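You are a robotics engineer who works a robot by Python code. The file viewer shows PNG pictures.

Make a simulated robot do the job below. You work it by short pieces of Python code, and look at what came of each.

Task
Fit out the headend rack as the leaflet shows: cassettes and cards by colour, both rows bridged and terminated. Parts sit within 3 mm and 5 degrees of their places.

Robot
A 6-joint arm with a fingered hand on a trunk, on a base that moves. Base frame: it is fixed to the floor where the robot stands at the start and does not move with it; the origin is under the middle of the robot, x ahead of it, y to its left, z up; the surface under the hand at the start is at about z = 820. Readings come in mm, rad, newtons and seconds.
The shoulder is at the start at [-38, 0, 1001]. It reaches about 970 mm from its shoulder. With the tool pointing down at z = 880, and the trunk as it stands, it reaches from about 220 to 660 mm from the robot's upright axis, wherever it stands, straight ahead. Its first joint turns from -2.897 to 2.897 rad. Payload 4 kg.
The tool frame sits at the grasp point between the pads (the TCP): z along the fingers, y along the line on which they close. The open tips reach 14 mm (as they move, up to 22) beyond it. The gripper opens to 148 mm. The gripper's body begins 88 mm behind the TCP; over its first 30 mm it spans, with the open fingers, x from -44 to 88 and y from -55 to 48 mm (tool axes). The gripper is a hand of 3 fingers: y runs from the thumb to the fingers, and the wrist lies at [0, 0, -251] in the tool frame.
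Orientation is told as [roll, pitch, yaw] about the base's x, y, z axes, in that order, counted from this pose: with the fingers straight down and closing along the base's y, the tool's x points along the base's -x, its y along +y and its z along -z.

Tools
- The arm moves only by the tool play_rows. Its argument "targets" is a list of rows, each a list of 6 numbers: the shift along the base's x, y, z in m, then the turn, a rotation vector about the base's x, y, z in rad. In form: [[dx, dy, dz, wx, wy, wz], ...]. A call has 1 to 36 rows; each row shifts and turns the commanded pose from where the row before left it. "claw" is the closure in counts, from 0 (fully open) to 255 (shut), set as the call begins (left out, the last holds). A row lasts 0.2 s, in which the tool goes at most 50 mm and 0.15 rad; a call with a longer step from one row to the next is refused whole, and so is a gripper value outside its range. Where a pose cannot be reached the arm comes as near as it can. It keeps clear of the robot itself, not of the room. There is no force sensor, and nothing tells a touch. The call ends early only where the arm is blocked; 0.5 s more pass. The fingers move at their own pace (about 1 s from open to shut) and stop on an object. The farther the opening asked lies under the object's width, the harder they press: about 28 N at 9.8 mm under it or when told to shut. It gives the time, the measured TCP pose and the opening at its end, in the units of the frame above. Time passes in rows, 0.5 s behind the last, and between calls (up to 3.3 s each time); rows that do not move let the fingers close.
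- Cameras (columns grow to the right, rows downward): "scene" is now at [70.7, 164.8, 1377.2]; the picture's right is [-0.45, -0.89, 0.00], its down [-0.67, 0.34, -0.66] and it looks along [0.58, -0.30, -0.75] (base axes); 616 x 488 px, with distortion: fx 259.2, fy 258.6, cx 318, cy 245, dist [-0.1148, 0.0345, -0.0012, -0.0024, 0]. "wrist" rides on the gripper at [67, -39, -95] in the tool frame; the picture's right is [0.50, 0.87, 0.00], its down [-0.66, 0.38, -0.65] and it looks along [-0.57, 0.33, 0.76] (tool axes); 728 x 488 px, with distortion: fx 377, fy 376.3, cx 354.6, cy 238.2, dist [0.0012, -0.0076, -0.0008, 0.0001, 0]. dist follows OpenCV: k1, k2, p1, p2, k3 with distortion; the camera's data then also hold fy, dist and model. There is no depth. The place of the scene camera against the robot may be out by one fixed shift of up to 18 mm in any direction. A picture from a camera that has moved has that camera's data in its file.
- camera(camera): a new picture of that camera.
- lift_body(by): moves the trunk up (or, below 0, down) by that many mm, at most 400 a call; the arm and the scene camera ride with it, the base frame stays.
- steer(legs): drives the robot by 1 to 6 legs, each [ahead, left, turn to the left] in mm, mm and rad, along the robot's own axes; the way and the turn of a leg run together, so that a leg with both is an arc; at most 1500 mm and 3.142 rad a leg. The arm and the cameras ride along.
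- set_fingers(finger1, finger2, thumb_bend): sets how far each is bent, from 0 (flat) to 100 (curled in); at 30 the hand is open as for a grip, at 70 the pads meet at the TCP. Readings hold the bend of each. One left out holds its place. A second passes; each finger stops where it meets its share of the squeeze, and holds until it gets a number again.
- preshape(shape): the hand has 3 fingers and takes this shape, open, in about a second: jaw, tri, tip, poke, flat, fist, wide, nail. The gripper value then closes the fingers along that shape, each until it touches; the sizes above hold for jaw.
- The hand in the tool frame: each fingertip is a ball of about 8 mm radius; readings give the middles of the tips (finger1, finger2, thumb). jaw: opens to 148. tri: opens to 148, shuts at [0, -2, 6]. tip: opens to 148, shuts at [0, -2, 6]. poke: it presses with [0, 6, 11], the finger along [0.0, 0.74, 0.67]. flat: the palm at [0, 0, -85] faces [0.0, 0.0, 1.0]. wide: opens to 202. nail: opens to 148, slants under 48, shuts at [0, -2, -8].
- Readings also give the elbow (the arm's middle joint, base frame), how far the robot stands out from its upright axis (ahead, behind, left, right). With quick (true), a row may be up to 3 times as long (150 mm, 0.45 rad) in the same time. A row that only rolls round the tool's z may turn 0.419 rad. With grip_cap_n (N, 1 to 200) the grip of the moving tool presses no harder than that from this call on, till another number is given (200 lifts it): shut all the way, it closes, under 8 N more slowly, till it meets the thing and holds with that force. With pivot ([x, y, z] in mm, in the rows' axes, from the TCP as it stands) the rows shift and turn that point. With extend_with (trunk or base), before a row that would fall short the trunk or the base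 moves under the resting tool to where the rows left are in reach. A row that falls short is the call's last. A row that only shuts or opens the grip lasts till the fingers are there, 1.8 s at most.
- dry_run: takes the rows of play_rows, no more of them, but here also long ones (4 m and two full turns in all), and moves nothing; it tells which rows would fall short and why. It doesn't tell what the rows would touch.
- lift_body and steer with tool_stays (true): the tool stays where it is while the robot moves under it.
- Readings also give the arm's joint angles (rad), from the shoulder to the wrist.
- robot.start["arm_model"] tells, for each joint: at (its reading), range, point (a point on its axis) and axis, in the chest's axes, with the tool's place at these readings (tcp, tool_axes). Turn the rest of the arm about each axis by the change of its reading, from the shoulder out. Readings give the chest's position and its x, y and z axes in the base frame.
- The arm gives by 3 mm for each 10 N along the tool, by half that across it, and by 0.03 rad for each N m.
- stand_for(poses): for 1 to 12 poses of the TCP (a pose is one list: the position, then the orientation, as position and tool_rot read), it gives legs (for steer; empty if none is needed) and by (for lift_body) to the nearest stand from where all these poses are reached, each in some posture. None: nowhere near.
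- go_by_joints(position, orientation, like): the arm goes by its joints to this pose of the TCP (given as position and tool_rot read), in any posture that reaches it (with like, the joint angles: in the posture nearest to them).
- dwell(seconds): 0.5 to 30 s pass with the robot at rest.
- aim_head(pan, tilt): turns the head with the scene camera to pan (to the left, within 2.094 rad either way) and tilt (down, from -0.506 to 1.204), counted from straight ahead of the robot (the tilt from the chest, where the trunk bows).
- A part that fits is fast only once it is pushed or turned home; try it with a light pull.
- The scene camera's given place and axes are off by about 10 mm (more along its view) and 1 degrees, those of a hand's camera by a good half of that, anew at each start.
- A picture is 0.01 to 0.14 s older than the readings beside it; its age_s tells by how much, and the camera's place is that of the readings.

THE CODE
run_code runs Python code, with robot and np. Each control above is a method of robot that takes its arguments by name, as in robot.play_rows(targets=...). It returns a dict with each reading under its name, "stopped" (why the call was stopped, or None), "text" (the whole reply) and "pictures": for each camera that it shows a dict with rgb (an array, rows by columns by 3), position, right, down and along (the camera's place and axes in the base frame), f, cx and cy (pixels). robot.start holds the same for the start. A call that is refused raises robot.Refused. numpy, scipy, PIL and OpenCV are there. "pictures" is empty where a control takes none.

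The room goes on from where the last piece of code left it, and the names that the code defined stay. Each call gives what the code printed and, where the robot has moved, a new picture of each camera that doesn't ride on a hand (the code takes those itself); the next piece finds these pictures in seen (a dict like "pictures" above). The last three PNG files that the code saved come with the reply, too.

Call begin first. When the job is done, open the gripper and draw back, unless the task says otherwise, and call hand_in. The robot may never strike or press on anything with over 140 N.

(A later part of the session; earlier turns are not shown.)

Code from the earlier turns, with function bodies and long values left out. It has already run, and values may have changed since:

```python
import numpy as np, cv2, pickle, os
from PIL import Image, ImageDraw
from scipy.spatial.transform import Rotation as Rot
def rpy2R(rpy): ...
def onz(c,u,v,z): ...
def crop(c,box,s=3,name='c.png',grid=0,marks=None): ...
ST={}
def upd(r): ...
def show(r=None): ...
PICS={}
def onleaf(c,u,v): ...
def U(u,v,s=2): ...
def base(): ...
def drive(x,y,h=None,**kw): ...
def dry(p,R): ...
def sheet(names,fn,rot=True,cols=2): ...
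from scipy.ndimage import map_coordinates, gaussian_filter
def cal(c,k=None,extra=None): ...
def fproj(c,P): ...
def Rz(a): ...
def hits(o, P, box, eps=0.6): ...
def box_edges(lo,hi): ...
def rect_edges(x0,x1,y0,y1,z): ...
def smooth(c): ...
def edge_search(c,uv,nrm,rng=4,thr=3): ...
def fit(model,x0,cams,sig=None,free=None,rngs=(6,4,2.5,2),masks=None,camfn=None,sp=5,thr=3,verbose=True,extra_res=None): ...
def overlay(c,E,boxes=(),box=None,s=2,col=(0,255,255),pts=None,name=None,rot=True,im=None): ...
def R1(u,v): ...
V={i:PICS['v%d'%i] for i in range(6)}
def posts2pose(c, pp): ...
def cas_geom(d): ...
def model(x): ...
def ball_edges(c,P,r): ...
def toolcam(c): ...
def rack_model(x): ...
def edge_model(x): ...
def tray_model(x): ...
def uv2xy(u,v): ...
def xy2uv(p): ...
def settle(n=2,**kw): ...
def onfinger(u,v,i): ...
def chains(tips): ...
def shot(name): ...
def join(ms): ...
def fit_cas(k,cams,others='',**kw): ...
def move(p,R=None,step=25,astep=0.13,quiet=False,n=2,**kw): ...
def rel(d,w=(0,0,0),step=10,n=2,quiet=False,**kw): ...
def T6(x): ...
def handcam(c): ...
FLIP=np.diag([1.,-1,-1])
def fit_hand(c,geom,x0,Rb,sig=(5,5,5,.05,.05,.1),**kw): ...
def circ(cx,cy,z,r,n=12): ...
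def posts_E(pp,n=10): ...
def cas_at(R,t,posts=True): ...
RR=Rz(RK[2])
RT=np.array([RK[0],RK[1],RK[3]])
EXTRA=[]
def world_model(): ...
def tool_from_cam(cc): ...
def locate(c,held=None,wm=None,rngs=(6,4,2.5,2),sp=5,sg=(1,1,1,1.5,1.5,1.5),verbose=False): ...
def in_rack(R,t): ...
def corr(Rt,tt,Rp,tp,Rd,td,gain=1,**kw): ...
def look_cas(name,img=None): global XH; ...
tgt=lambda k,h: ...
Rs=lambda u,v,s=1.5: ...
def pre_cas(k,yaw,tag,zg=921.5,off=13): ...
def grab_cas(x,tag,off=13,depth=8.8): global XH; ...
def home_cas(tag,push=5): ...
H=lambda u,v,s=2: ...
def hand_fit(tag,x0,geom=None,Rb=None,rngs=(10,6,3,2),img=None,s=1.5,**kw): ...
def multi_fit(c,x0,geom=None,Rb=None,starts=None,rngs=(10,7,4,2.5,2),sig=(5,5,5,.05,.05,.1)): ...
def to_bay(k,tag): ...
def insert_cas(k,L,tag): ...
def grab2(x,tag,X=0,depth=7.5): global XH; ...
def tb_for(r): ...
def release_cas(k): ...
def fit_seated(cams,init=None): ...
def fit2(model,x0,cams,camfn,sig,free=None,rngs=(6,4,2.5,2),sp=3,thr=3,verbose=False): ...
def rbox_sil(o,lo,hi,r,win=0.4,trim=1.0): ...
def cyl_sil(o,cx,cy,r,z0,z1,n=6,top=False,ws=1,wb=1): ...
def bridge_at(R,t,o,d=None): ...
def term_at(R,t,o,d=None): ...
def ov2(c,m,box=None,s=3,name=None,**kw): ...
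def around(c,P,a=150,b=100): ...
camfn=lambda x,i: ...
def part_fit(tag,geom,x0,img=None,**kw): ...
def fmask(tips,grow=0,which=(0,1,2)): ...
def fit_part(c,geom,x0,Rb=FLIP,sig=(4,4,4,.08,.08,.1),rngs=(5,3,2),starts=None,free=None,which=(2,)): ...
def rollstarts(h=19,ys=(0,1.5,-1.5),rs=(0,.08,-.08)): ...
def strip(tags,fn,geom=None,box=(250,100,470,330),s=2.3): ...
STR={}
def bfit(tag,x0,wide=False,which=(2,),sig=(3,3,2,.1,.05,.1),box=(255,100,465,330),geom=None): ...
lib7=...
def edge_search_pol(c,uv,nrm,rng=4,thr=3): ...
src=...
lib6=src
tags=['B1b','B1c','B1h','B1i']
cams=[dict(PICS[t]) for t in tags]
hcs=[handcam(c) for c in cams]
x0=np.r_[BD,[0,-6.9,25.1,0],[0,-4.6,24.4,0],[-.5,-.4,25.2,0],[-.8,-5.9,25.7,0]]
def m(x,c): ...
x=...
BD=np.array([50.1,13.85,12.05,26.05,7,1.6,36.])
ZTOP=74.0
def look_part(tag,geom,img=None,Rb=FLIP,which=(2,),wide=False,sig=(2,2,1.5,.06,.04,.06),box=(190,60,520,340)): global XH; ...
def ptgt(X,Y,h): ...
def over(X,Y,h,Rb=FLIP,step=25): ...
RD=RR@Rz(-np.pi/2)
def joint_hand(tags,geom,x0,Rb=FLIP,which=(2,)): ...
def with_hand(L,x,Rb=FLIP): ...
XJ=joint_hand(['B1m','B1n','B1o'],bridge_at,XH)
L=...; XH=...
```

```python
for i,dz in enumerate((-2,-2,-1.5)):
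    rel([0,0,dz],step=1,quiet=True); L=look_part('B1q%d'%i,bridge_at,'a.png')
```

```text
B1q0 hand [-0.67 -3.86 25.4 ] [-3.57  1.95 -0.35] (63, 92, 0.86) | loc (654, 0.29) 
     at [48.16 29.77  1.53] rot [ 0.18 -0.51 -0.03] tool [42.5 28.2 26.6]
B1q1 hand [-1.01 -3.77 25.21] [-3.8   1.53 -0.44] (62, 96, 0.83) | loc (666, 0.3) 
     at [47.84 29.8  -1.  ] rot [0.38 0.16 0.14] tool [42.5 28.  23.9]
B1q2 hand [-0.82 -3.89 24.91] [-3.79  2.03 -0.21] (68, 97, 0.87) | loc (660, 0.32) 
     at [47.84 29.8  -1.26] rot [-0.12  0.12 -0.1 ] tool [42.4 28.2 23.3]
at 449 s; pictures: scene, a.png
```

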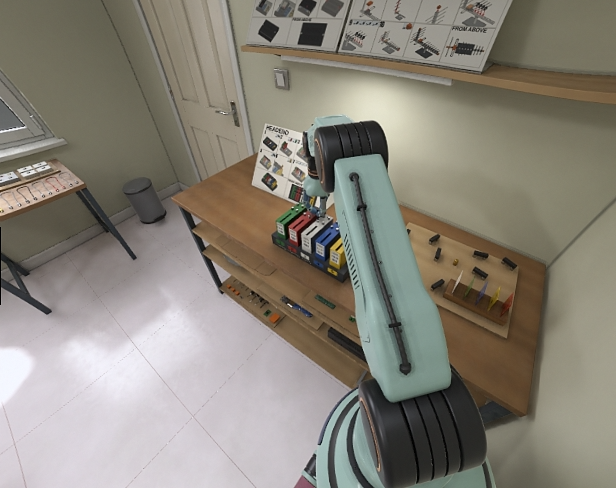

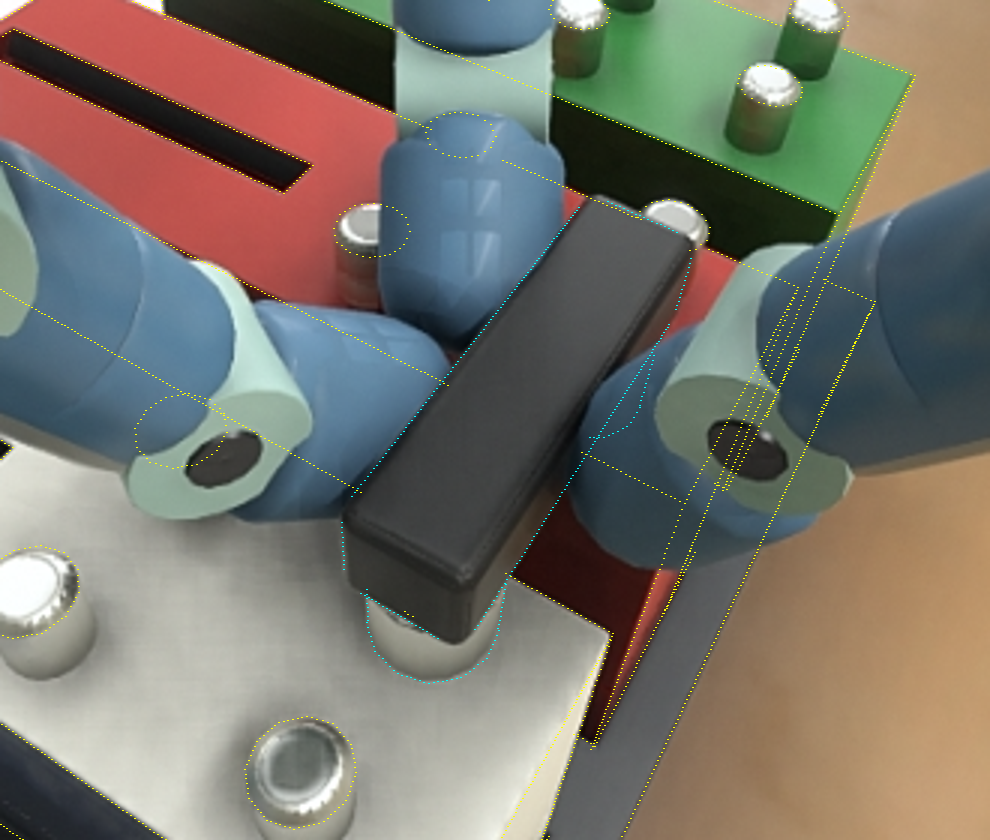

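```python
rel([0,0,-2],step=1,quiet=True); L=look_part('B1r0',bridge_at)
rel([0,0,4],step=2,quiet=True); L=look_part('B1r1',bridge_at)
rel([0,0,2],step=1,quiet=True); L=look_part('B1r2',bridge_at,'a.png')
```

```text
B1r0 hand [-1.1  -3.77 24.79] [-3.2   2.61 -0.41] (66, 94, 0.87) | loc (658, 0.32) 
     at [47.87 30.17 -1.65] rot [-0.64 -0.52  0.11] tool [42.5 28.2 22.8]
B1r1 hand [-0.73 -3.59 25.03] [-3.62  2.45 -0.35] (64, 93, 0.88) | loc (651, 0.3) 
     at [47.95 29.99 -1.01] rot [-0.61  0.03 -0.  ] tool [42.8 28.5 23.7]
B1r2 hand [-0.34 -3.4  25.79] [-3.99  2.51 -0.43] (62, 92, 0.86) | loc (647, 0.29) 
     at [47.83 29.91 -0.87] rot [-0.7   0.43  0.06] tool [42.8 28.8 24.6]
at 452 s; pictures: scene, a.png
```

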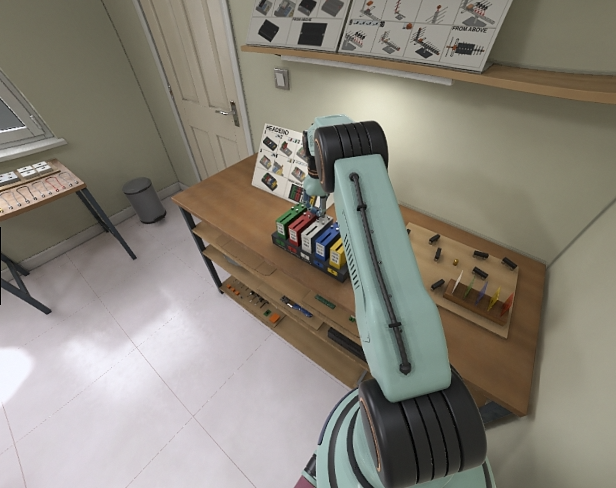

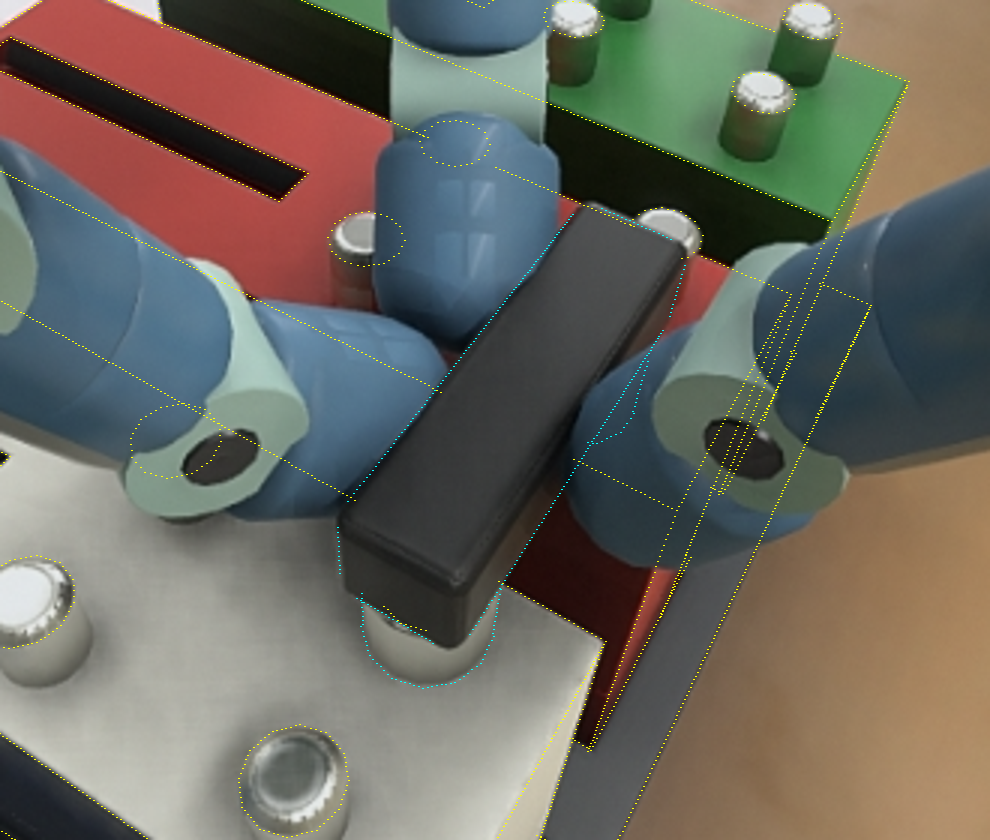

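```python
rel([0,0,-2],step=1,quiet=True); settle(3,claw=195); print(ST['r']['fingertips'])
rel([0,0,25],step=6,quiet=True); rel([0,0,25],step=25,claw=100,quiet=True); settle(2)
BR={}
def seat_bridge(X,Y):
    R,t=RR@Rz(-np.pi/2),RT+RR@[X+.1,Y+.1,ZTOP]; BR[(X,Y)]=(R,t)
    EXTRA[:]=[(np.zeros((0,2,3)),[(R,t,(-26,-8,0),(26,8,27))]) for R,t in BR.values()]+[(np.zeros((0,2,3)),[(R,t,(-7.5,-7.5,0),(7.5,7.5,25))]) for R,t in TM.values()]
TM={}
def check_part(tag,geom,X,Y,Rd,img='a.png'):
    c=shot(tag); cc,Rt,tt=locate(c)
    others=[b for e in EXTRA for b in e[1] if np.linalg.norm(RR.T@(b[1]-RT)-[X,Y,ZTOP])>3]
    def m(x,cam):
        R,t=T6(x); E,B,w=geom(RR@R@RR.T@Rd,RT+RR@(t+[X,Y,ZTOP]),cam['position']); return E,B+others,w
    x=fit2(m,np.zeros(6),[c],lambda x,i:cc,(.5,.5,3,.02,.02,.02),rngs=(5,3,2)); print(tag,'seated at',x[:3],np.degrees(x[3:]),fit2.q,locate.info[:2])
    if img: ov2(cc,m(x,cc),around(cc,RT+RR@[X,Y,ZTOP+12],120,100),4,img)
    return x
seat_bridge(48,29); check_part('B1s',bridge_at,48,29,RD)
move([540,-60,1030],[0,0,0.8],step=40)
move([720,-330,960],[0,0,-0.4],step=40,claw=0); c1=shot('far0')
move([780,-400,940],[0,0,0.3],step=20); c2=shot('far1')
crop(c1,(0,0,728,488),1.5,'b.png',grid=50); crop(c2,(0,0,728,488),1.5,'c.png',grid=50)
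```

```text
[[22.0, 12.5, 5.6], [-21.8, 13.4, 6.1], [-0.5, -25.3, 5.7]]
B1s seated at [ 0.06  0.39 -0.51] [-0.89  0.34 -0.01] (100, 0.88) (677, 0.23)
t 459.2 p [538.8, -58.6, 1030.8] rot [0.001, -0.005, 0.798] w 90.6 bend [46.0, 46.0, 46.0] q [1.051, 0.574, 0.0, 1.525, 0.099, 0.991, -1.758]
t 461.7 p [720.0, -328.4, 957.9] rot [0.001, 0.002, -0.396] w 147.6 bend [30.0, 30.0, 30.0] q [1.585, 0.88, 0.0, 1.271, 0.112, 0.995, -1.107]
t 463.5 p [779.0, -401.1, 940.9] rot [-0.002, 0.005, 0.298] w 147.6 bend [30.0, 30.0, 30.0] q [1.696, 1.082, 0.0, 0.934, 0.098, 1.145, -1.894]
at 464 s; pictures: scene, a.png, b.png, c.png
```

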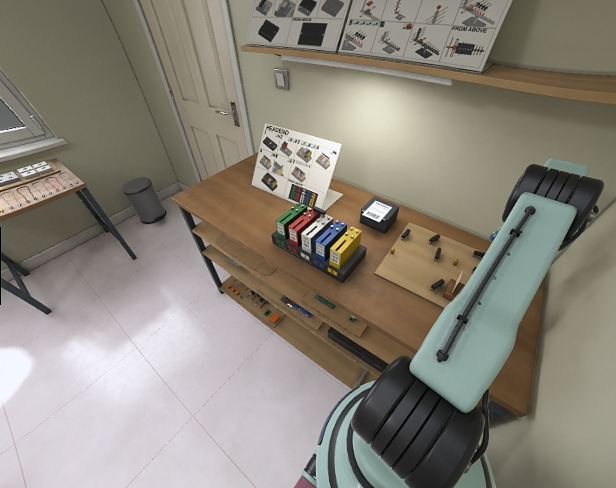

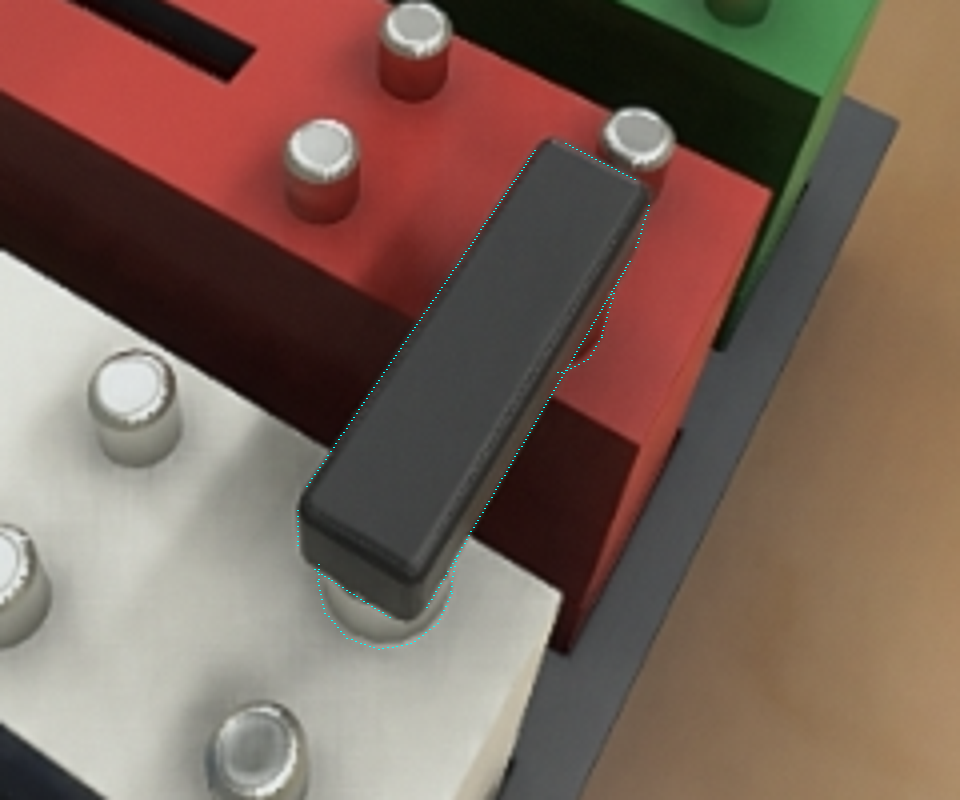

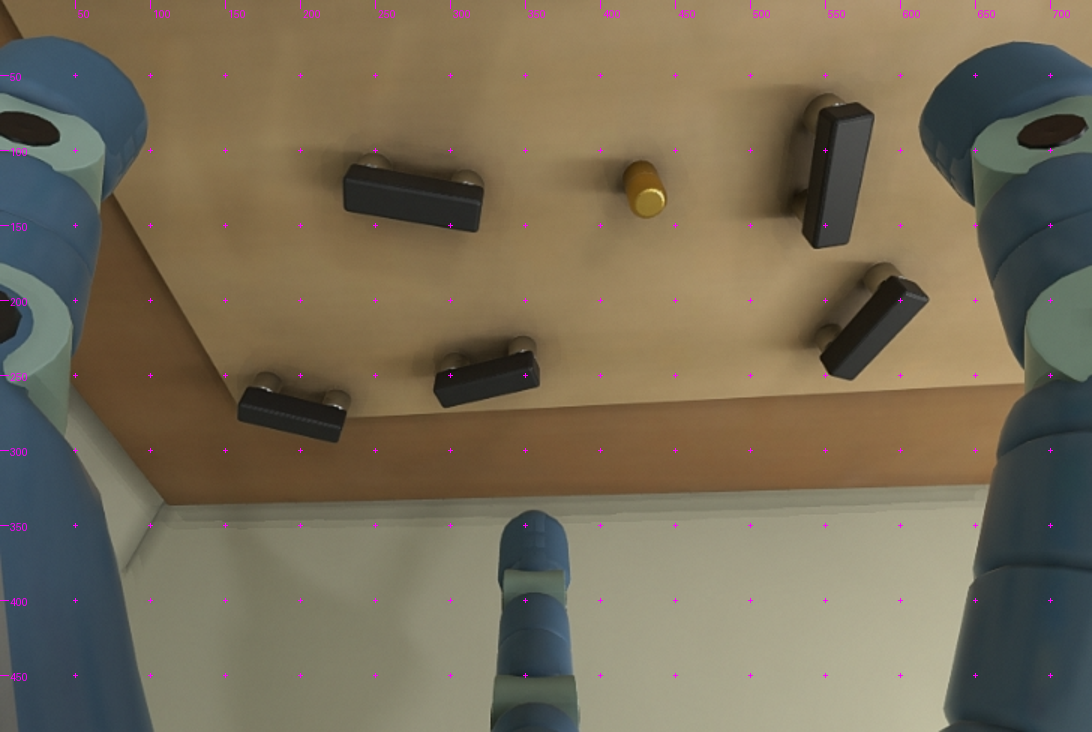

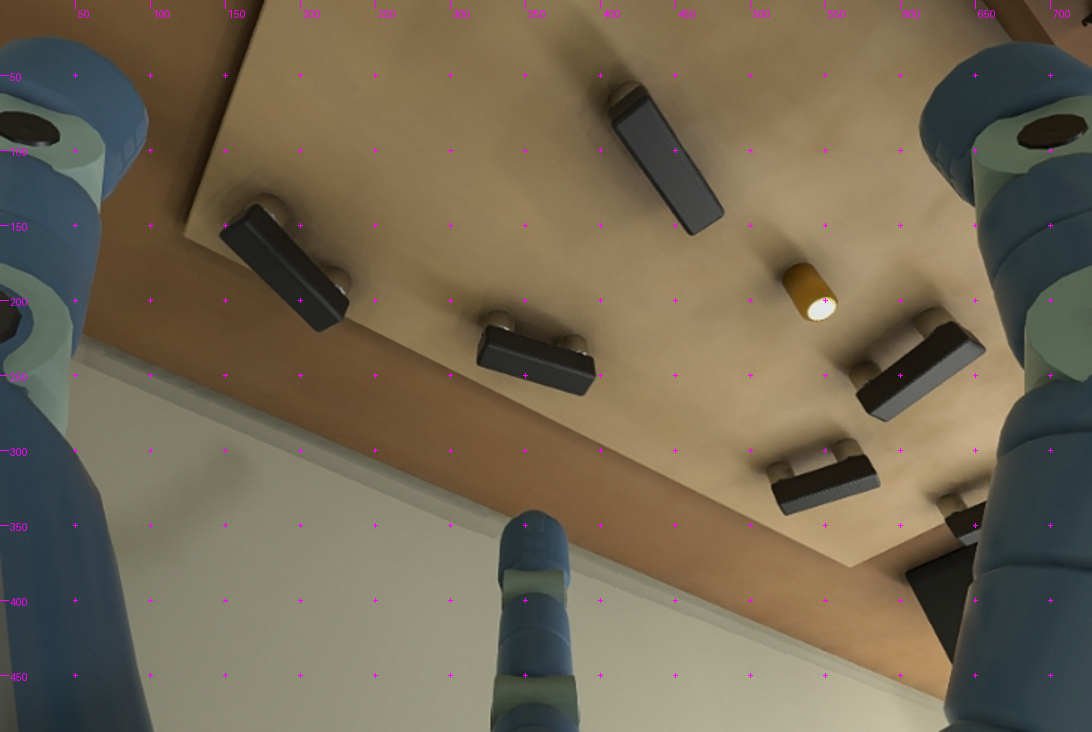

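```python
ZT=828.3
def fit_on_tray(geom,x0,cams,img=None,starts=((0,0),(2,0),(-2,0),(0,2),(0,-2))):
    N=len(cams); best=None
    m=lambda x,c: geom(Rz(x[2]),np.r_[x[:2],x[3]],c['position'])
    camfn=lambda x,i:cal(cams[i],None,x[4+6*i:10+6*i])
    for d in starts:
        x=fit2(m,np.r_[np.array(x0[:2])+d,x0[2],ZT,np.zeros(6*N)],cams,camfn,np.r_[5,5,.15,.7,[.6,.6,.6,1.2,1.2,1.2]*N],rngs=(5,3,2)); sc=np.exp(-(fit2.d/0.7)**2).sum()
        if best is None or sc>best[0]: best=(sc,x,fit2.q)
    fit_on_tray.q=best[2]; return best[1][:4]
def ends(c,p,q,s=1.5):
    a,b=onz(cal(c),*H(*p,s),854),onz(cal(c),*H(*q,s),854); d=b-a; return np.r_[((a+b)/2)[:2],np.arctan2(d[1],d[0])]
f0,f1=PICS['far0'],PICS['far1']
G={}
G['B6']=ends(f0,(346,197),(480,218)); G['B4']=ends(f0,(853,119),(832,245)); G['B3']=ends(f0,(917,293),(840,375)); G['B8']=ends(f0,(441,399),(536,378)); G['B7']=ends(f0,(241,413),(341,436))
for k in G:
    x=fit_on_tray(bridge_at,G[k],[f0,f1]); print(k,G[k],x,fit_on_tray.q,xy2uv(x)); G[k]=x[:3]
p=onz(cal(f0),*H(650,199,1.5),852); x=fit_on_tray(term_at,np.r_[p[:2],0],[f0,f1]); print('T2',x,fit_on_tray.q); G['T2']=x[:3]; G['T1']=np.array([617.9,-88.85,0])
def ends2(c,p,q,off=(0,0)):
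    a,b=[onz(cal(c),*R1(r[0]-off[0],r[1]-off[1]),854) for r in (p,q)]; d=b-a; return np.r_[((a+b)/2)[:2],np.arctan2(d[1],d[0])]
G['B2']=ends2(V[9],(958,102),(945,137),(728,0)); G['B5']=ends2(V[7],(484,234),(481,288))
x=fit_on_tray(bridge_at,G['B2'],[V[9],V[2]]); print('B2',G['B2'],x,fit_on_tray.q); G['B2']=x[:3]
x=fit_on_tray(bridge_at,G['B5'],[V[7],PICS['w0']]); print('B5',G['B5'],x,fit_on_tray.q); G['B5']=x[:3]
```

```text
B6 [ 749.56 -368.31    1.53] [ 748.85 -369.25    1.51  827.96] (169, 0.98) [ 382.31 -217.23]
B4 [ 721.62 -216.13    0.33] [ 721.52 -215.83    0.31  828.08] (112, 0.99) [381.01 -61.4 ]
B3 [ 784.95 -167.41   -0.19] [ 786.2  -166.08   -0.19  828.13] (129, 0.98) [453.1  -23.17]
B8 [ 838.58 -334.1     1.99] [ 838.9  -335.11    2.01  827.89] (140, 0.96) [ 476.8  -198.64]
B7 [ 876.55 -429.91    1.34] [ 877.07 -431.93    1.33  827.61] (166, 0.96) [ 498.24 -300.47]
T2 [ 737.3  -282.63   -0.    828.31] (65, 0.92)
B2 [725.07 -74.01  -3.05] [726.03 -75.26  -3.06 828.3 ] (105, 0.88)
B5 [ 593.27 -287.07    2.89] [ 593.47 -286.05    2.9   827.97] (118, 0.99)
at 464 s; pictures: none, as the robot has not moved
```

```python
def grasp_pose(k,yaw,tilt=0,hz=19,yoff=4.5):
    R=rpy2R([0,0,yaw]); R=R@Rot.from_rotvec([tilt,0,0]).as_matrix()
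    ctr=np.r_[G[k][:2],ZT+hz]; return ctr-R@[0,-yoff,6],R
for k,yaw,tl in [('B7',1.33,.24),('B7',1.33,.28),('B7',1.33,-.28),('B8',2.01-np.pi,-.13),('B8',2.01-np.pi,-.17)]:
    P,R=grasp_pose(k,yaw,tl); W=P+R@[0,0,-251]; print(k,tl,P,W,np.linalg.norm(W-[100.4,-417,1156]),dry(P,R).split('\n')[0][:200])
```

```text
B7 0.24 [ 871.44 -430.54  852.06] [ 813.5  -416.31 1095.86] 715.6292575414047 every row is in reach
B7 0.28 [ 871.26 -430.5   851.82] [ 803.9  -413.96 1093.05] 706.313090763008 every row is in reach
B7 -0.28 [ 874.48 -431.29  854.31] [ 941.84 -447.83 1095.53] 844.1768962662632 would fall short: row 2, 3 (row 2: the arm is stretched; short by 47.0 mm and 0.367 rad; no clear posture reaches the last pose from here; it does with the base -212.0 mm ahead and -212.0 to the left;
B8 -0.13 [ 842.24 -333.55  853.83] [ 812.79 -347.38 1102.71] 717.7619152298934 every row is in reach
B8 -0.17 [ 842.   -333.66  853.97] [ 803.56 -351.72 1101.36] 708.2991701701603 every row is in reach
at 464 s; pictures: scene
```

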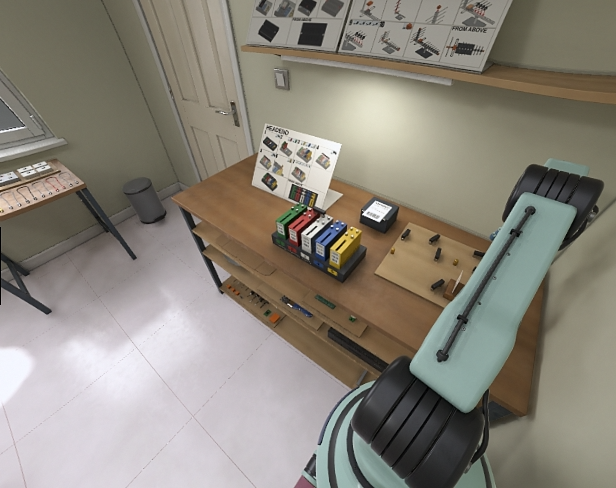

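```python
def hand_x(Rt,tt,Rp,tp,Rb=FLIP): return np.r_[Rt.T@(tp-tt),Rot.from_matrix(Rt.T@Rp@Rb.T).as_rotvec()]
def relook(k,tag,geom,yaw):
    c=shot(tag); x=fit_on_tray(geom,G[k],[c]); q=fit_on_tray.q; d=x[:2]-G[k][:2]
    Rt,tt=tool_from_cam(cal(c)); print(tag,x,q,'moved',d)
    ok=q[0]>(70 if geom is bridge_at else 35) and q[1]>0.75
    if ok: G[k]=x[:3]
    STR[tag]=ov2(cal(c),geom(Rz(x[2]),np.r_[x[:2],x[3]],cal(c)['position']),(255,70,465,330),2.4)
    return ok,Rt,tt,x[3]
def nearyaw(a,yaw): return a+np.pi*np.round((yaw-a)/np.pi)
def pick_bridge(k,yaw,tilt=0,hz=19,cap=6):
    global XH
    yaw=nearyaw(G[k][2],yaw); P,R=grasp_pose(k,yaw,tilt,hz)
    move(P+[0,0,45],R,step=25,claw=185,quiet=True); move(P+[0,0,27],R,step=10,n=4,quiet=True)
    ok,Rt,tt,z=relook(k,k+'a',bridge_at,yaw)
    if not ok: strip([k+'a'],'a.png'); return False
    yaw=nearyaw(G[k][2],yaw); P,R=grasp_pose(k,yaw,tilt,hz); P[2]+=z-ZT
    rel(P-tt,Rot.from_matrix(R@Rt.T).as_rotvec(),step=7,quiet=True)
    ok,Rt,tt,z=relook(k,k+'b',bridge_at,yaw)
    if not ok: strip([k+'a',k+'b'],'a.png'); return False
    P,R=grasp_pose(k,yaw,tilt,hz); P[2]+=z-ZT; e=P-tt; print('err',Rt.T@e)
    if np.abs(e).max()>1.3: rel(e,step=2,quiet=True); tt=P
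    settle(3,claw=205); settle(1,claw=255,grip_cap_n=cap); settle(4)
    x0=hand_x(Rt,tt,Rz(yaw+np.pi),np.r_[G[k][:2],z]); x=bfit(k+'c',x0,True)
    rel([0,0,8],step=2,quiet=True); XH=bfit(k+'d',x,True); strip([k+'b',k+'c',k+'d'],'a.png'); show(); return True
move([800,-420,930],[0,0,1.0],step=20,claw=185)
pick_bridge('B7',1.33,0.25)
```

```text
t 465.6 p [798.8, -419.1, 930.9] rot [-0.001, -0.006, 1.004] w 42.8 bend [62.0, 62.0, 57.0] q [1.724, 1.178, 0.0, 0.775, 0.105, 1.201, -2.625]
B7a [ 874.   -431.38    1.33  827.64] (99, 0.84) moved [-3.07  0.55]
B7b [ 875.28 -430.16    1.34  828.33] (124, 0.93) moved [1.28 1.21]
err [-3.66 -1.72 -2.62]
B7c [ 1.53 -6.   24.12] [-7.21  0.79  0.48] (51, 96, 0.74) [[7.1, 5.2, 5.8], [-6.3, 5.4, 5.7], [-0.1, -20.7, 5.8]] [70.0, 70.0, 64.0]
B7d [ 1.69 -5.89 24.28] [-6.88  1.09  0.27] (64, 96, 0.82) [[7.1, 5.2, 5.8], [-6.3, 5.4, 5.7], [-0.1, -20.7, 5.8]] [70.0, 70.0, 64.0]
Traceback (most recent call last):
  File "code90", line 27, in <module>
    pick_bridge('B7',1.33,0.25)
    ~~~~~~~~~~~^^^^^^^^^^^^^^^^
  File "code90", line 25, in pick_bridge
    rel([0,0,8],step=2,quiet=True); XH=bfit(k+'d',x,True); strip([k+'b',k+'c',k+'d'],'a.png'); show(); return True
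                                                           ~~~~~^^^^^^^^^^^^^^^^^^^^^^^^^^^^^
  File "code81", line 3, in strip
    Image.fromarray(np.hstack([np.array(STR[t]) for t in tags])).save(fn)
                    ~~~~~~~~~^^^^^^^^^^^^^^^^^^^^^^^^^^^^^^^^^^
ValueError: all the input array dimensions except for the concatenation axis must match exactly, but along dimension 0, the array at index 0 has size 624 and the array at index 1 has size 552
at 475 s; pictures: scene
```

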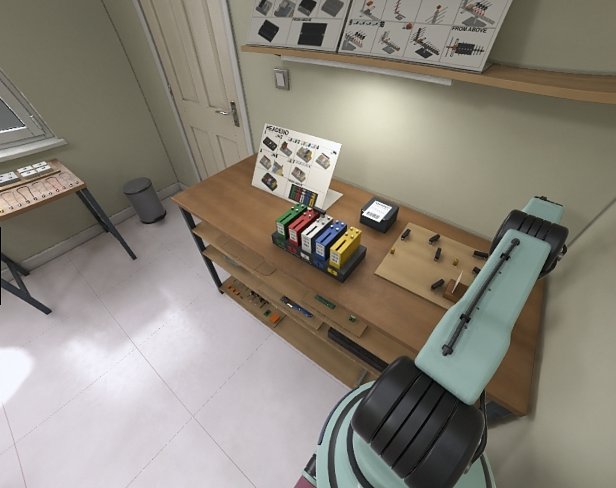

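```python
def strip(tags,fn):
    ims=[STR[t] for t in tags]; o=Image.new('RGB',(sum(i.width for i in ims),max(i.height for i in ims))); u=0
    for i in ims: o.paste(i,(u,0)); u+=i.width
    o.save(fn)
strip(['B7b','B7c','B7d'],'a.png'); show(); print(XH)
```

```text
t 475.0 p [869.2, -428.4, 860.6] rot [-0.249, 0.0, 1.336] w 11.4 bend [70.0, 70.0, 64.0] q [1.707, 1.353, 0.0, 0.635, 0.038, 0.925, -2.909]
[ 1.69 -5.89 24.28 -0.12  0.02  0.  ]
at 475 s; pictures: a.png
```

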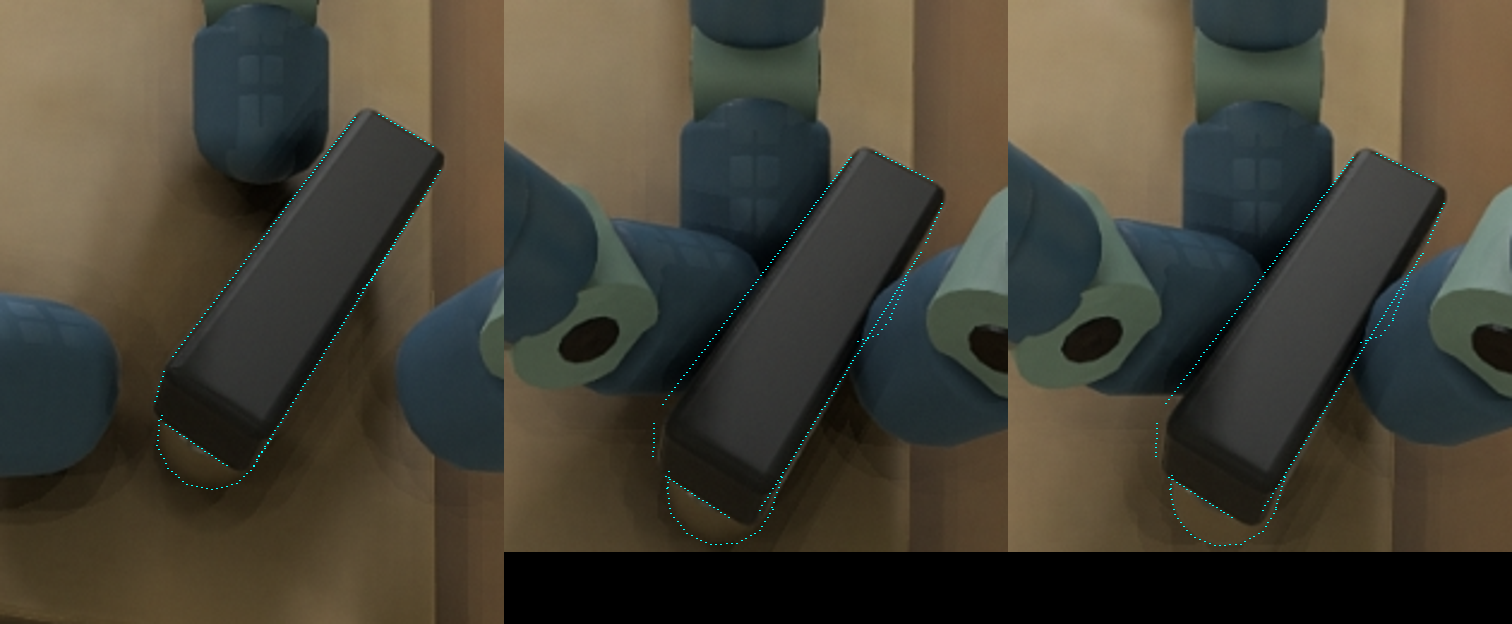

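```python
def fit_part(c,geom,x0,Rb=FLIP,sig=(4,4,4,.08,.08,.1),rngs=(5,3,2),starts=None,free=None,which=(2,)):
    hc=handcam(c); best=None; c=dict(c); c['mask']=fmask(c['tips'],0,which)
    def m(x,cam):
        R,t=T6(x); return geom(R@Rb,t,cam['position'])
    for d in starts or [np.zeros(6)]:
        x=fit2(m,np.array(x0,float)+d,[c],lambda x,i:hc,sig,rngs=rngs,free=free)
        if not len(fit2.d): continue
        sc=(fit2.obs[0][4]*np.exp(-(fit2.d/0.7)**2)).sum()
        if best is None or sc>best[0]: best=(sc,x,fit2.q)
    fit_part.q=(round(best[0]),)+best[2]; return best[1],m(best[1],hc),hc
_rs_=np.random.RandomState(0)
def randstarts(n=30,s=(1.5,1.5,1,.08,.03,.04),h=19):
    out=[np.zeros(6)]
    for i in range(n):
        d=_rs_.randn(6)*s; d[1]-=d[3]*h; out.append(d)
    return out
def bfit(tag,x0,wide=False,which=(2,),sig=(3,3,2,.1,.05,.1),box=(255,70,465,330),geom=None,Rb=FLIP):
    c=shot(tag)
    x,mm,hc=fit_part(c,geom or bridge_at,x0,sig=sig,starts=randstarts(40 if wide else 8),which=which,Rb=Rb)
    x,mm,hc=fit_part(c,geom or bridge_at,x,sig=sig,starts=randstarts(10,np.array([.6,.6,.6,.03,.02,.02])),which=which,Rb=Rb)
    print(tag,x[:3],np.degrees(x[3:]),fit_part.q,c['tips'],ST['r']['bend']); STR[tag]=ov2(hc,mm,box,2.4); return x
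rel([-40,0,50],step=12,quiet=True); move([740,-330,960],step=20); move([600,-130,1010],step=30)
XH=bfit('B7e',XH,True)
over(48,-29,50); XH=bfit('B7f',XH,True); strip(['B7e','B7f'],'a.png')
```

```text
t 478.9 p [739.6, -330.0, 960.6] rot [-0.249, 0.0, 1.336] w 11.4 bend [70.0, 70.0, 64.0] q [1.552, 0.787, 0.0, 1.47, -0.007, 0.653, -2.73]
t 481.2 p [600.3, -129.6, 1011.7] rot [-0.249, 0.0, 1.336] w 11.5 bend [70.0, 70.0, 64.0] q [1.129, 0.546, 0.0, 1.681, -0.152, 0.71, -2.206]
B7e [ 1.55 -6.13 24.03] [-7.79  0.48 -1.34] (69, 100, 0.87) [[7.1, 5.2, 5.8], [-6.3, 5.4, 5.7], [-0.1, -20.7, 5.8]] [70.0, 70.0, 64.0]
t 484.0 p [476.7, 96.7, 1011.9] rot [-0.137, -0.016, 1.727] w 11.4 bend [70.0, 70.0, 64.0] q [0.752, 0.696, 0.0, 1.328, -0.031, 0.944, -2.311]
B7f [ 1.46 -6.29 24.53] [-7.09  1.1  -0.91] (53, 93, 0.84) [[7.1, 5.2, 5.8], [-6.3, 5.4, 5.7], [-0.1, -20.7, 5.8]] [70.0, 70.0, 64.0]
at 484 s; pictures: scene, a.png
```

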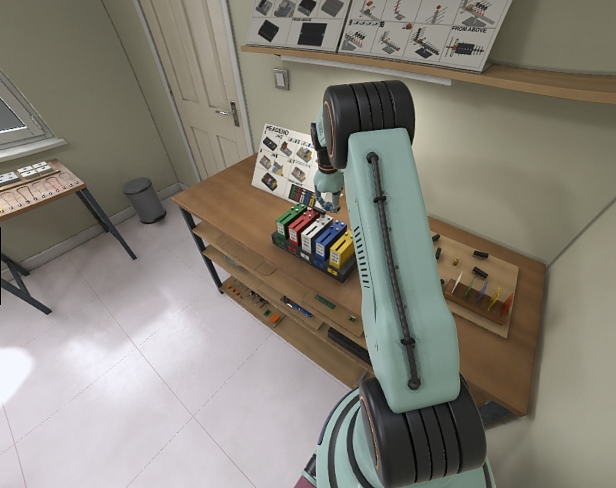

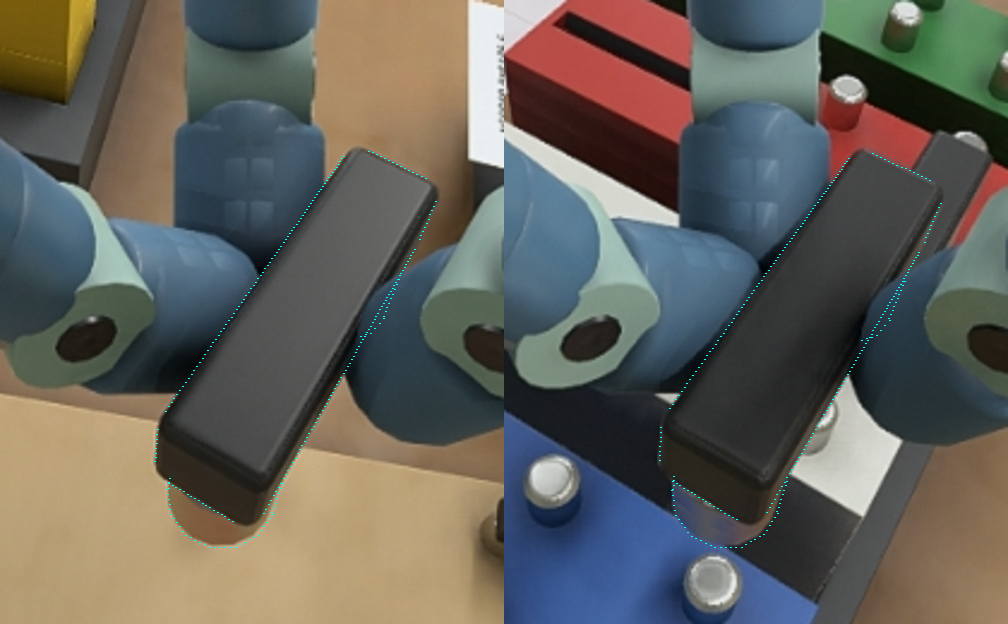

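```python
def ppos(L): return RR.T@(L[3]-RT)-[0,0,ZTOP]
def place_part(tag,X,Y,geom,XJ,hs=(22,15,13,9,6,3,0),Rb=FLIP,which=(2,),push=3.0,pull=2.5,tol=0.7):
    global XH
    def look(t,img='a.png'):
        global XH
        XH=XJ.copy(); return look_part(tag+t,geom,img,Rb=Rb,which=which)
    L=look('_0')
    for i,h in enumerate(hs):
        corr(*with_hand(L,XJ,Rb),*ptgt(X,Y,h),step=6 if h>14 else 2,quiet=True); L=look('_h%d'%h)
        p=ppos(with_hand(L,XJ,Rb))
        if h==13:
            for j in range(3):
                e=np.hypot(p[0]-X-.1,p[1]-Y-.1)
                if e<tol: break
                corr(*with_hand(L,XJ,Rb),*ptgt(X,Y,h+(1.5 if j%2==0 else 0)),step=2,quiet=True); L=look('_r%d'%j); p=ppos(with_hand(L,XJ,Rb))
        if h<13 and (p[2]>h+2 or np.linalg.norm(XH[:3]-XJ[:3])>2.6): print('STALL',p); return False,L
    rel([0,0,-push],step=1,quiet=True); L=look('_push'); h1=ppos(L)[2]
    rel([0,0,push+pull],step=1.5,quiet=True); L=look('_pull'); h2=ppos(L)[2]
    rel([0,0,-pull],step=1.5,quiet=True); print('push',h1,'pull',h2)
    return (h1<0.8 and h2<h1+1.3),L
XJ=joint_hand(['B7e','B7f'],bridge_at,XH)
ok,L=place_part('B7',48,-29,bridge_at,XJ); print(ok)
```

```text
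joint [ 1.57 -6.22 24.13] [-7.51  0.81 -1.19] (188, 0.86)
B7_0 hand [ 1.64 -6.27 24.34] [-7.3   1.4  -0.97] (51, 88, 0.88) | loc (652, 0.19) 
     at [ 46.72 -28.71  45.76] rot [-0.64 -0.57 -0.3 ] tool [ 37.2 -27.2  69. ]
B7_h22 hand [ 1.72 -5.34 24.81] [-7.32  2.08 -0.78] (52, 101, 0.7) | loc (726, 0.28) 
     at [ 48.43 -29.11  23.06] rot [-1.49 -0.22 -0.54] tool [ 39.9 -27.5  47. ]
B7_h15 hand [ 1.63 -5.32 24.93] [-7.26  1.98 -0.81] (52, 98, 0.69) | loc (710, 0.32) 
     at [ 47.25 -30.05  14.22] rot [-1.46 -0.14 -0.51] tool [ 38.8 -28.5  38.3]
B7_h13 hand [ 1.52 -5.3  25.03] [-7.22  1.81 -0.79] (52, 100, 0.68) | loc (722, 0.27) 
     at [ 48.08 -28.38  12.5 ] rot [-0.55 -0.3  -0.55] tool [ 39.6 -27.2  36.7]
B7_r0 hand [ 1.51 -5.37 25.06] [-7.02  1.77 -0.67] (51, 102, 0.68) | loc (671, 0.3) 
     at [ 46.93 -28.38  13.59] rot [-0.91 -0.85 -0.65] tool [ 38.2 -27.1  37.7]
B7_h9 hand [ 1.27 -5.32 23.21] [-8.44 -0.05 -0.38] (50, 96, 0.78) | loc (678, 0.33) 
     at [ 45.78 -28.82  10.21] rot [ 0.57  0.88 -0.79] tool [ 37.5 -27.6  32.5]
B7_h6 hand [ 1.33 -4.55 25.37] [-9.84  1.95 -0.65] (51, 95, 0.82) | loc (740, 0.27) 
     at [ 46.82 -28.07   3.16] rot [-1.01  2.64 -0.64] tool [ 39.1 -27.   27.8]
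B7_h3 hand [ 1.71 -5.57 24.44] [-7.61  1.92 -0.51] (51, 98, 0.78) | loc (750, 0.31) 
     at [ 47.98 -29.12   3.39] rot [-0.97  0.44 -0.75] tool [ 39.4 -27.6  27. ]
B7_h0 hand [ 1.6  -5.46 24.74] [-7.55  2.06  0.19] (51, 98, 0.7) | loc (723, 0.3) 
     at [ 47.73 -28.92  -1.02] rot [-1.11 -0.29 -0.96] tool [ 39.  -27.6  22.8]
B7_push hand [ 1.05 -5.56 24.63] [-6.47  1.63 -0.43] (55, 94, 0.84) | loc (689, 0.26) 
     at [ 47.27 -28.17  -1.92] rot [-0.65 -1.64 -0.3 ] tool [ 38.3 -27.4  21.7]
B7_pull hand [ 1.15 -3.99 25.63] [-11.39   1.71  -0.38] (57, 93, 0.87) | loc (717, 0.29) 
     at [ 45.92 -28.27  -1.88] rot [-0.86  3.64 -0.36] tool [ 38.5 -27.4  23. ]
push -1.9227148498865745 pull -1.8772597373415465
True
at 495 s; pictures: scene, a.png
```

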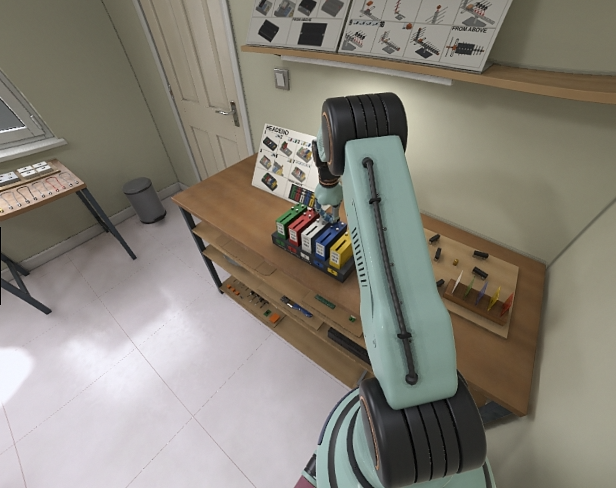

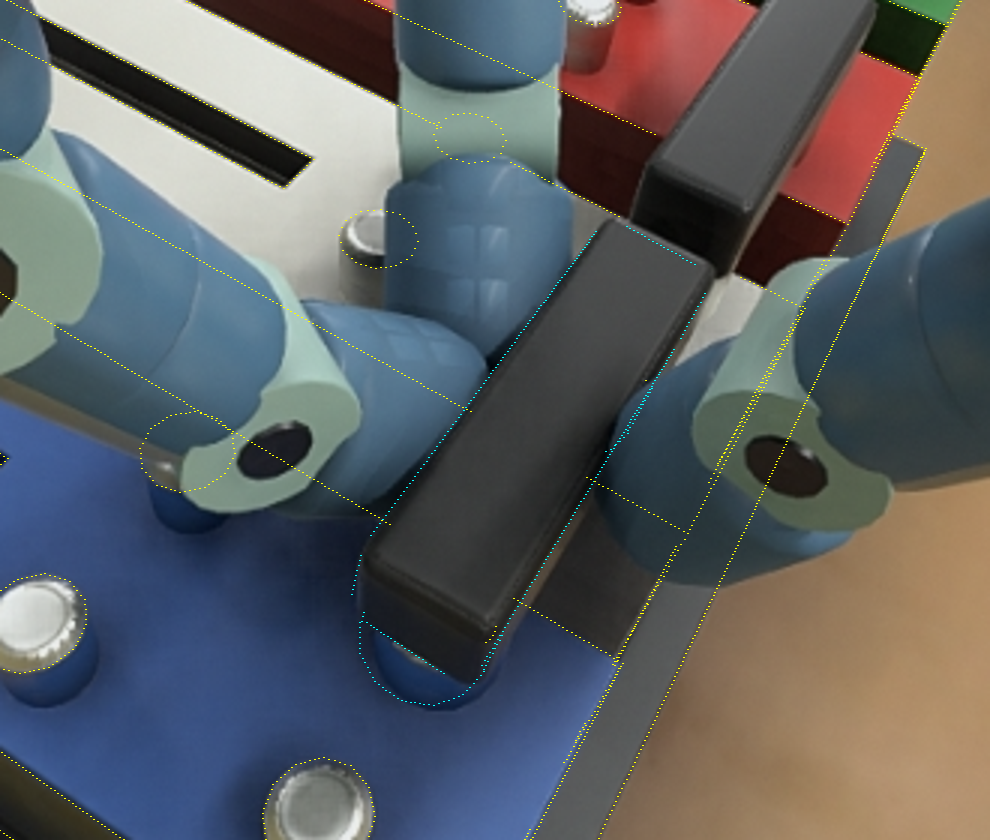

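```python
def let_go(tag,X,Y,claw=195):
    settle(3,claw=claw); print(ST['r']['fingertips'])
    rel([0,0,25],step=6,quiet=True); rel([0,0,25],step=25,claw=100,quiet=True); settle(2)
    seat_bridge(X,Y); return check_part(tag,bridge_at,X,Y,RD,'b.png')
let_go('B7s',48,-29)
move([560,-80,1030],[0,0,0.6],step=40); move([740,-300,960],[0,0,-0.9],step=40,claw=185)
pick_bridge('B8',-1.13,-0.14)
```

```text
[[21.8, 12.5, 5.7], [-21.8, 12.6, 6.1], [0.3, -26.3, 5.5]]
B7s seated at [-0.67  0.31 -1.11] [-0.52  0.57 -0.91] (95, 0.85) (732, 0.17)
t 501.5 p [559.1, -78.3, 1031.3] rot [0.006, 0.001, 0.595] w 90.0 bend [46.0, 46.0, 46.0] q [1.103, 0.59, 0.0, 1.503, 0.105, 1.011, -1.613]
t 504.7 p [740.9, -302.9, 960.9] rot [-0.001, 0.002, -0.9] w 39.7 bend [59.0, 59.0, 59.0] q [1.548, 0.946, 0.0, 1.122, 0.106, 1.077, -0.557]
B8a [ 837.86 -336.35    2.01  828.3 ] (101, 0.99) moved [-1.05 -1.23]
B8b [ 838.35 -335.75    2.01  828.29] (140, 0.96) moved [0.49 0.59]
err [ 0.21 -0.09  1.14]
B8c [ 0.13 -4.94 23.95] [-3.24  0.39 -0.21] (68, 94, 0.94) [[8.9, 6.4, 4.7], [-11.1, 7.0, 4.5], [-0.1, -18.5, 5.6]] [69.0, 68.0, 65.0]
B8d [-0.02 -4.65 23.81] [-3.43 -0.07 -0.06] (72, 103, 0.98) [[8.9, 6.4, 4.7], [-9.6, 7.2, 5.3], [-0.1, -18.5, 5.6]] [69.0, 69.0, 65.0]
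t 513.5 p [841.4, -335.9, 862.9] rot [0.143, 0.001, -1.137] w 17.3 bend [69.0, 69.0, 65.0] q [1.62, 1.342, 0.0, 0.62, 0.162, 1.056, -0.407]
at 514 s; pictures: scene, b.png, a.png
```

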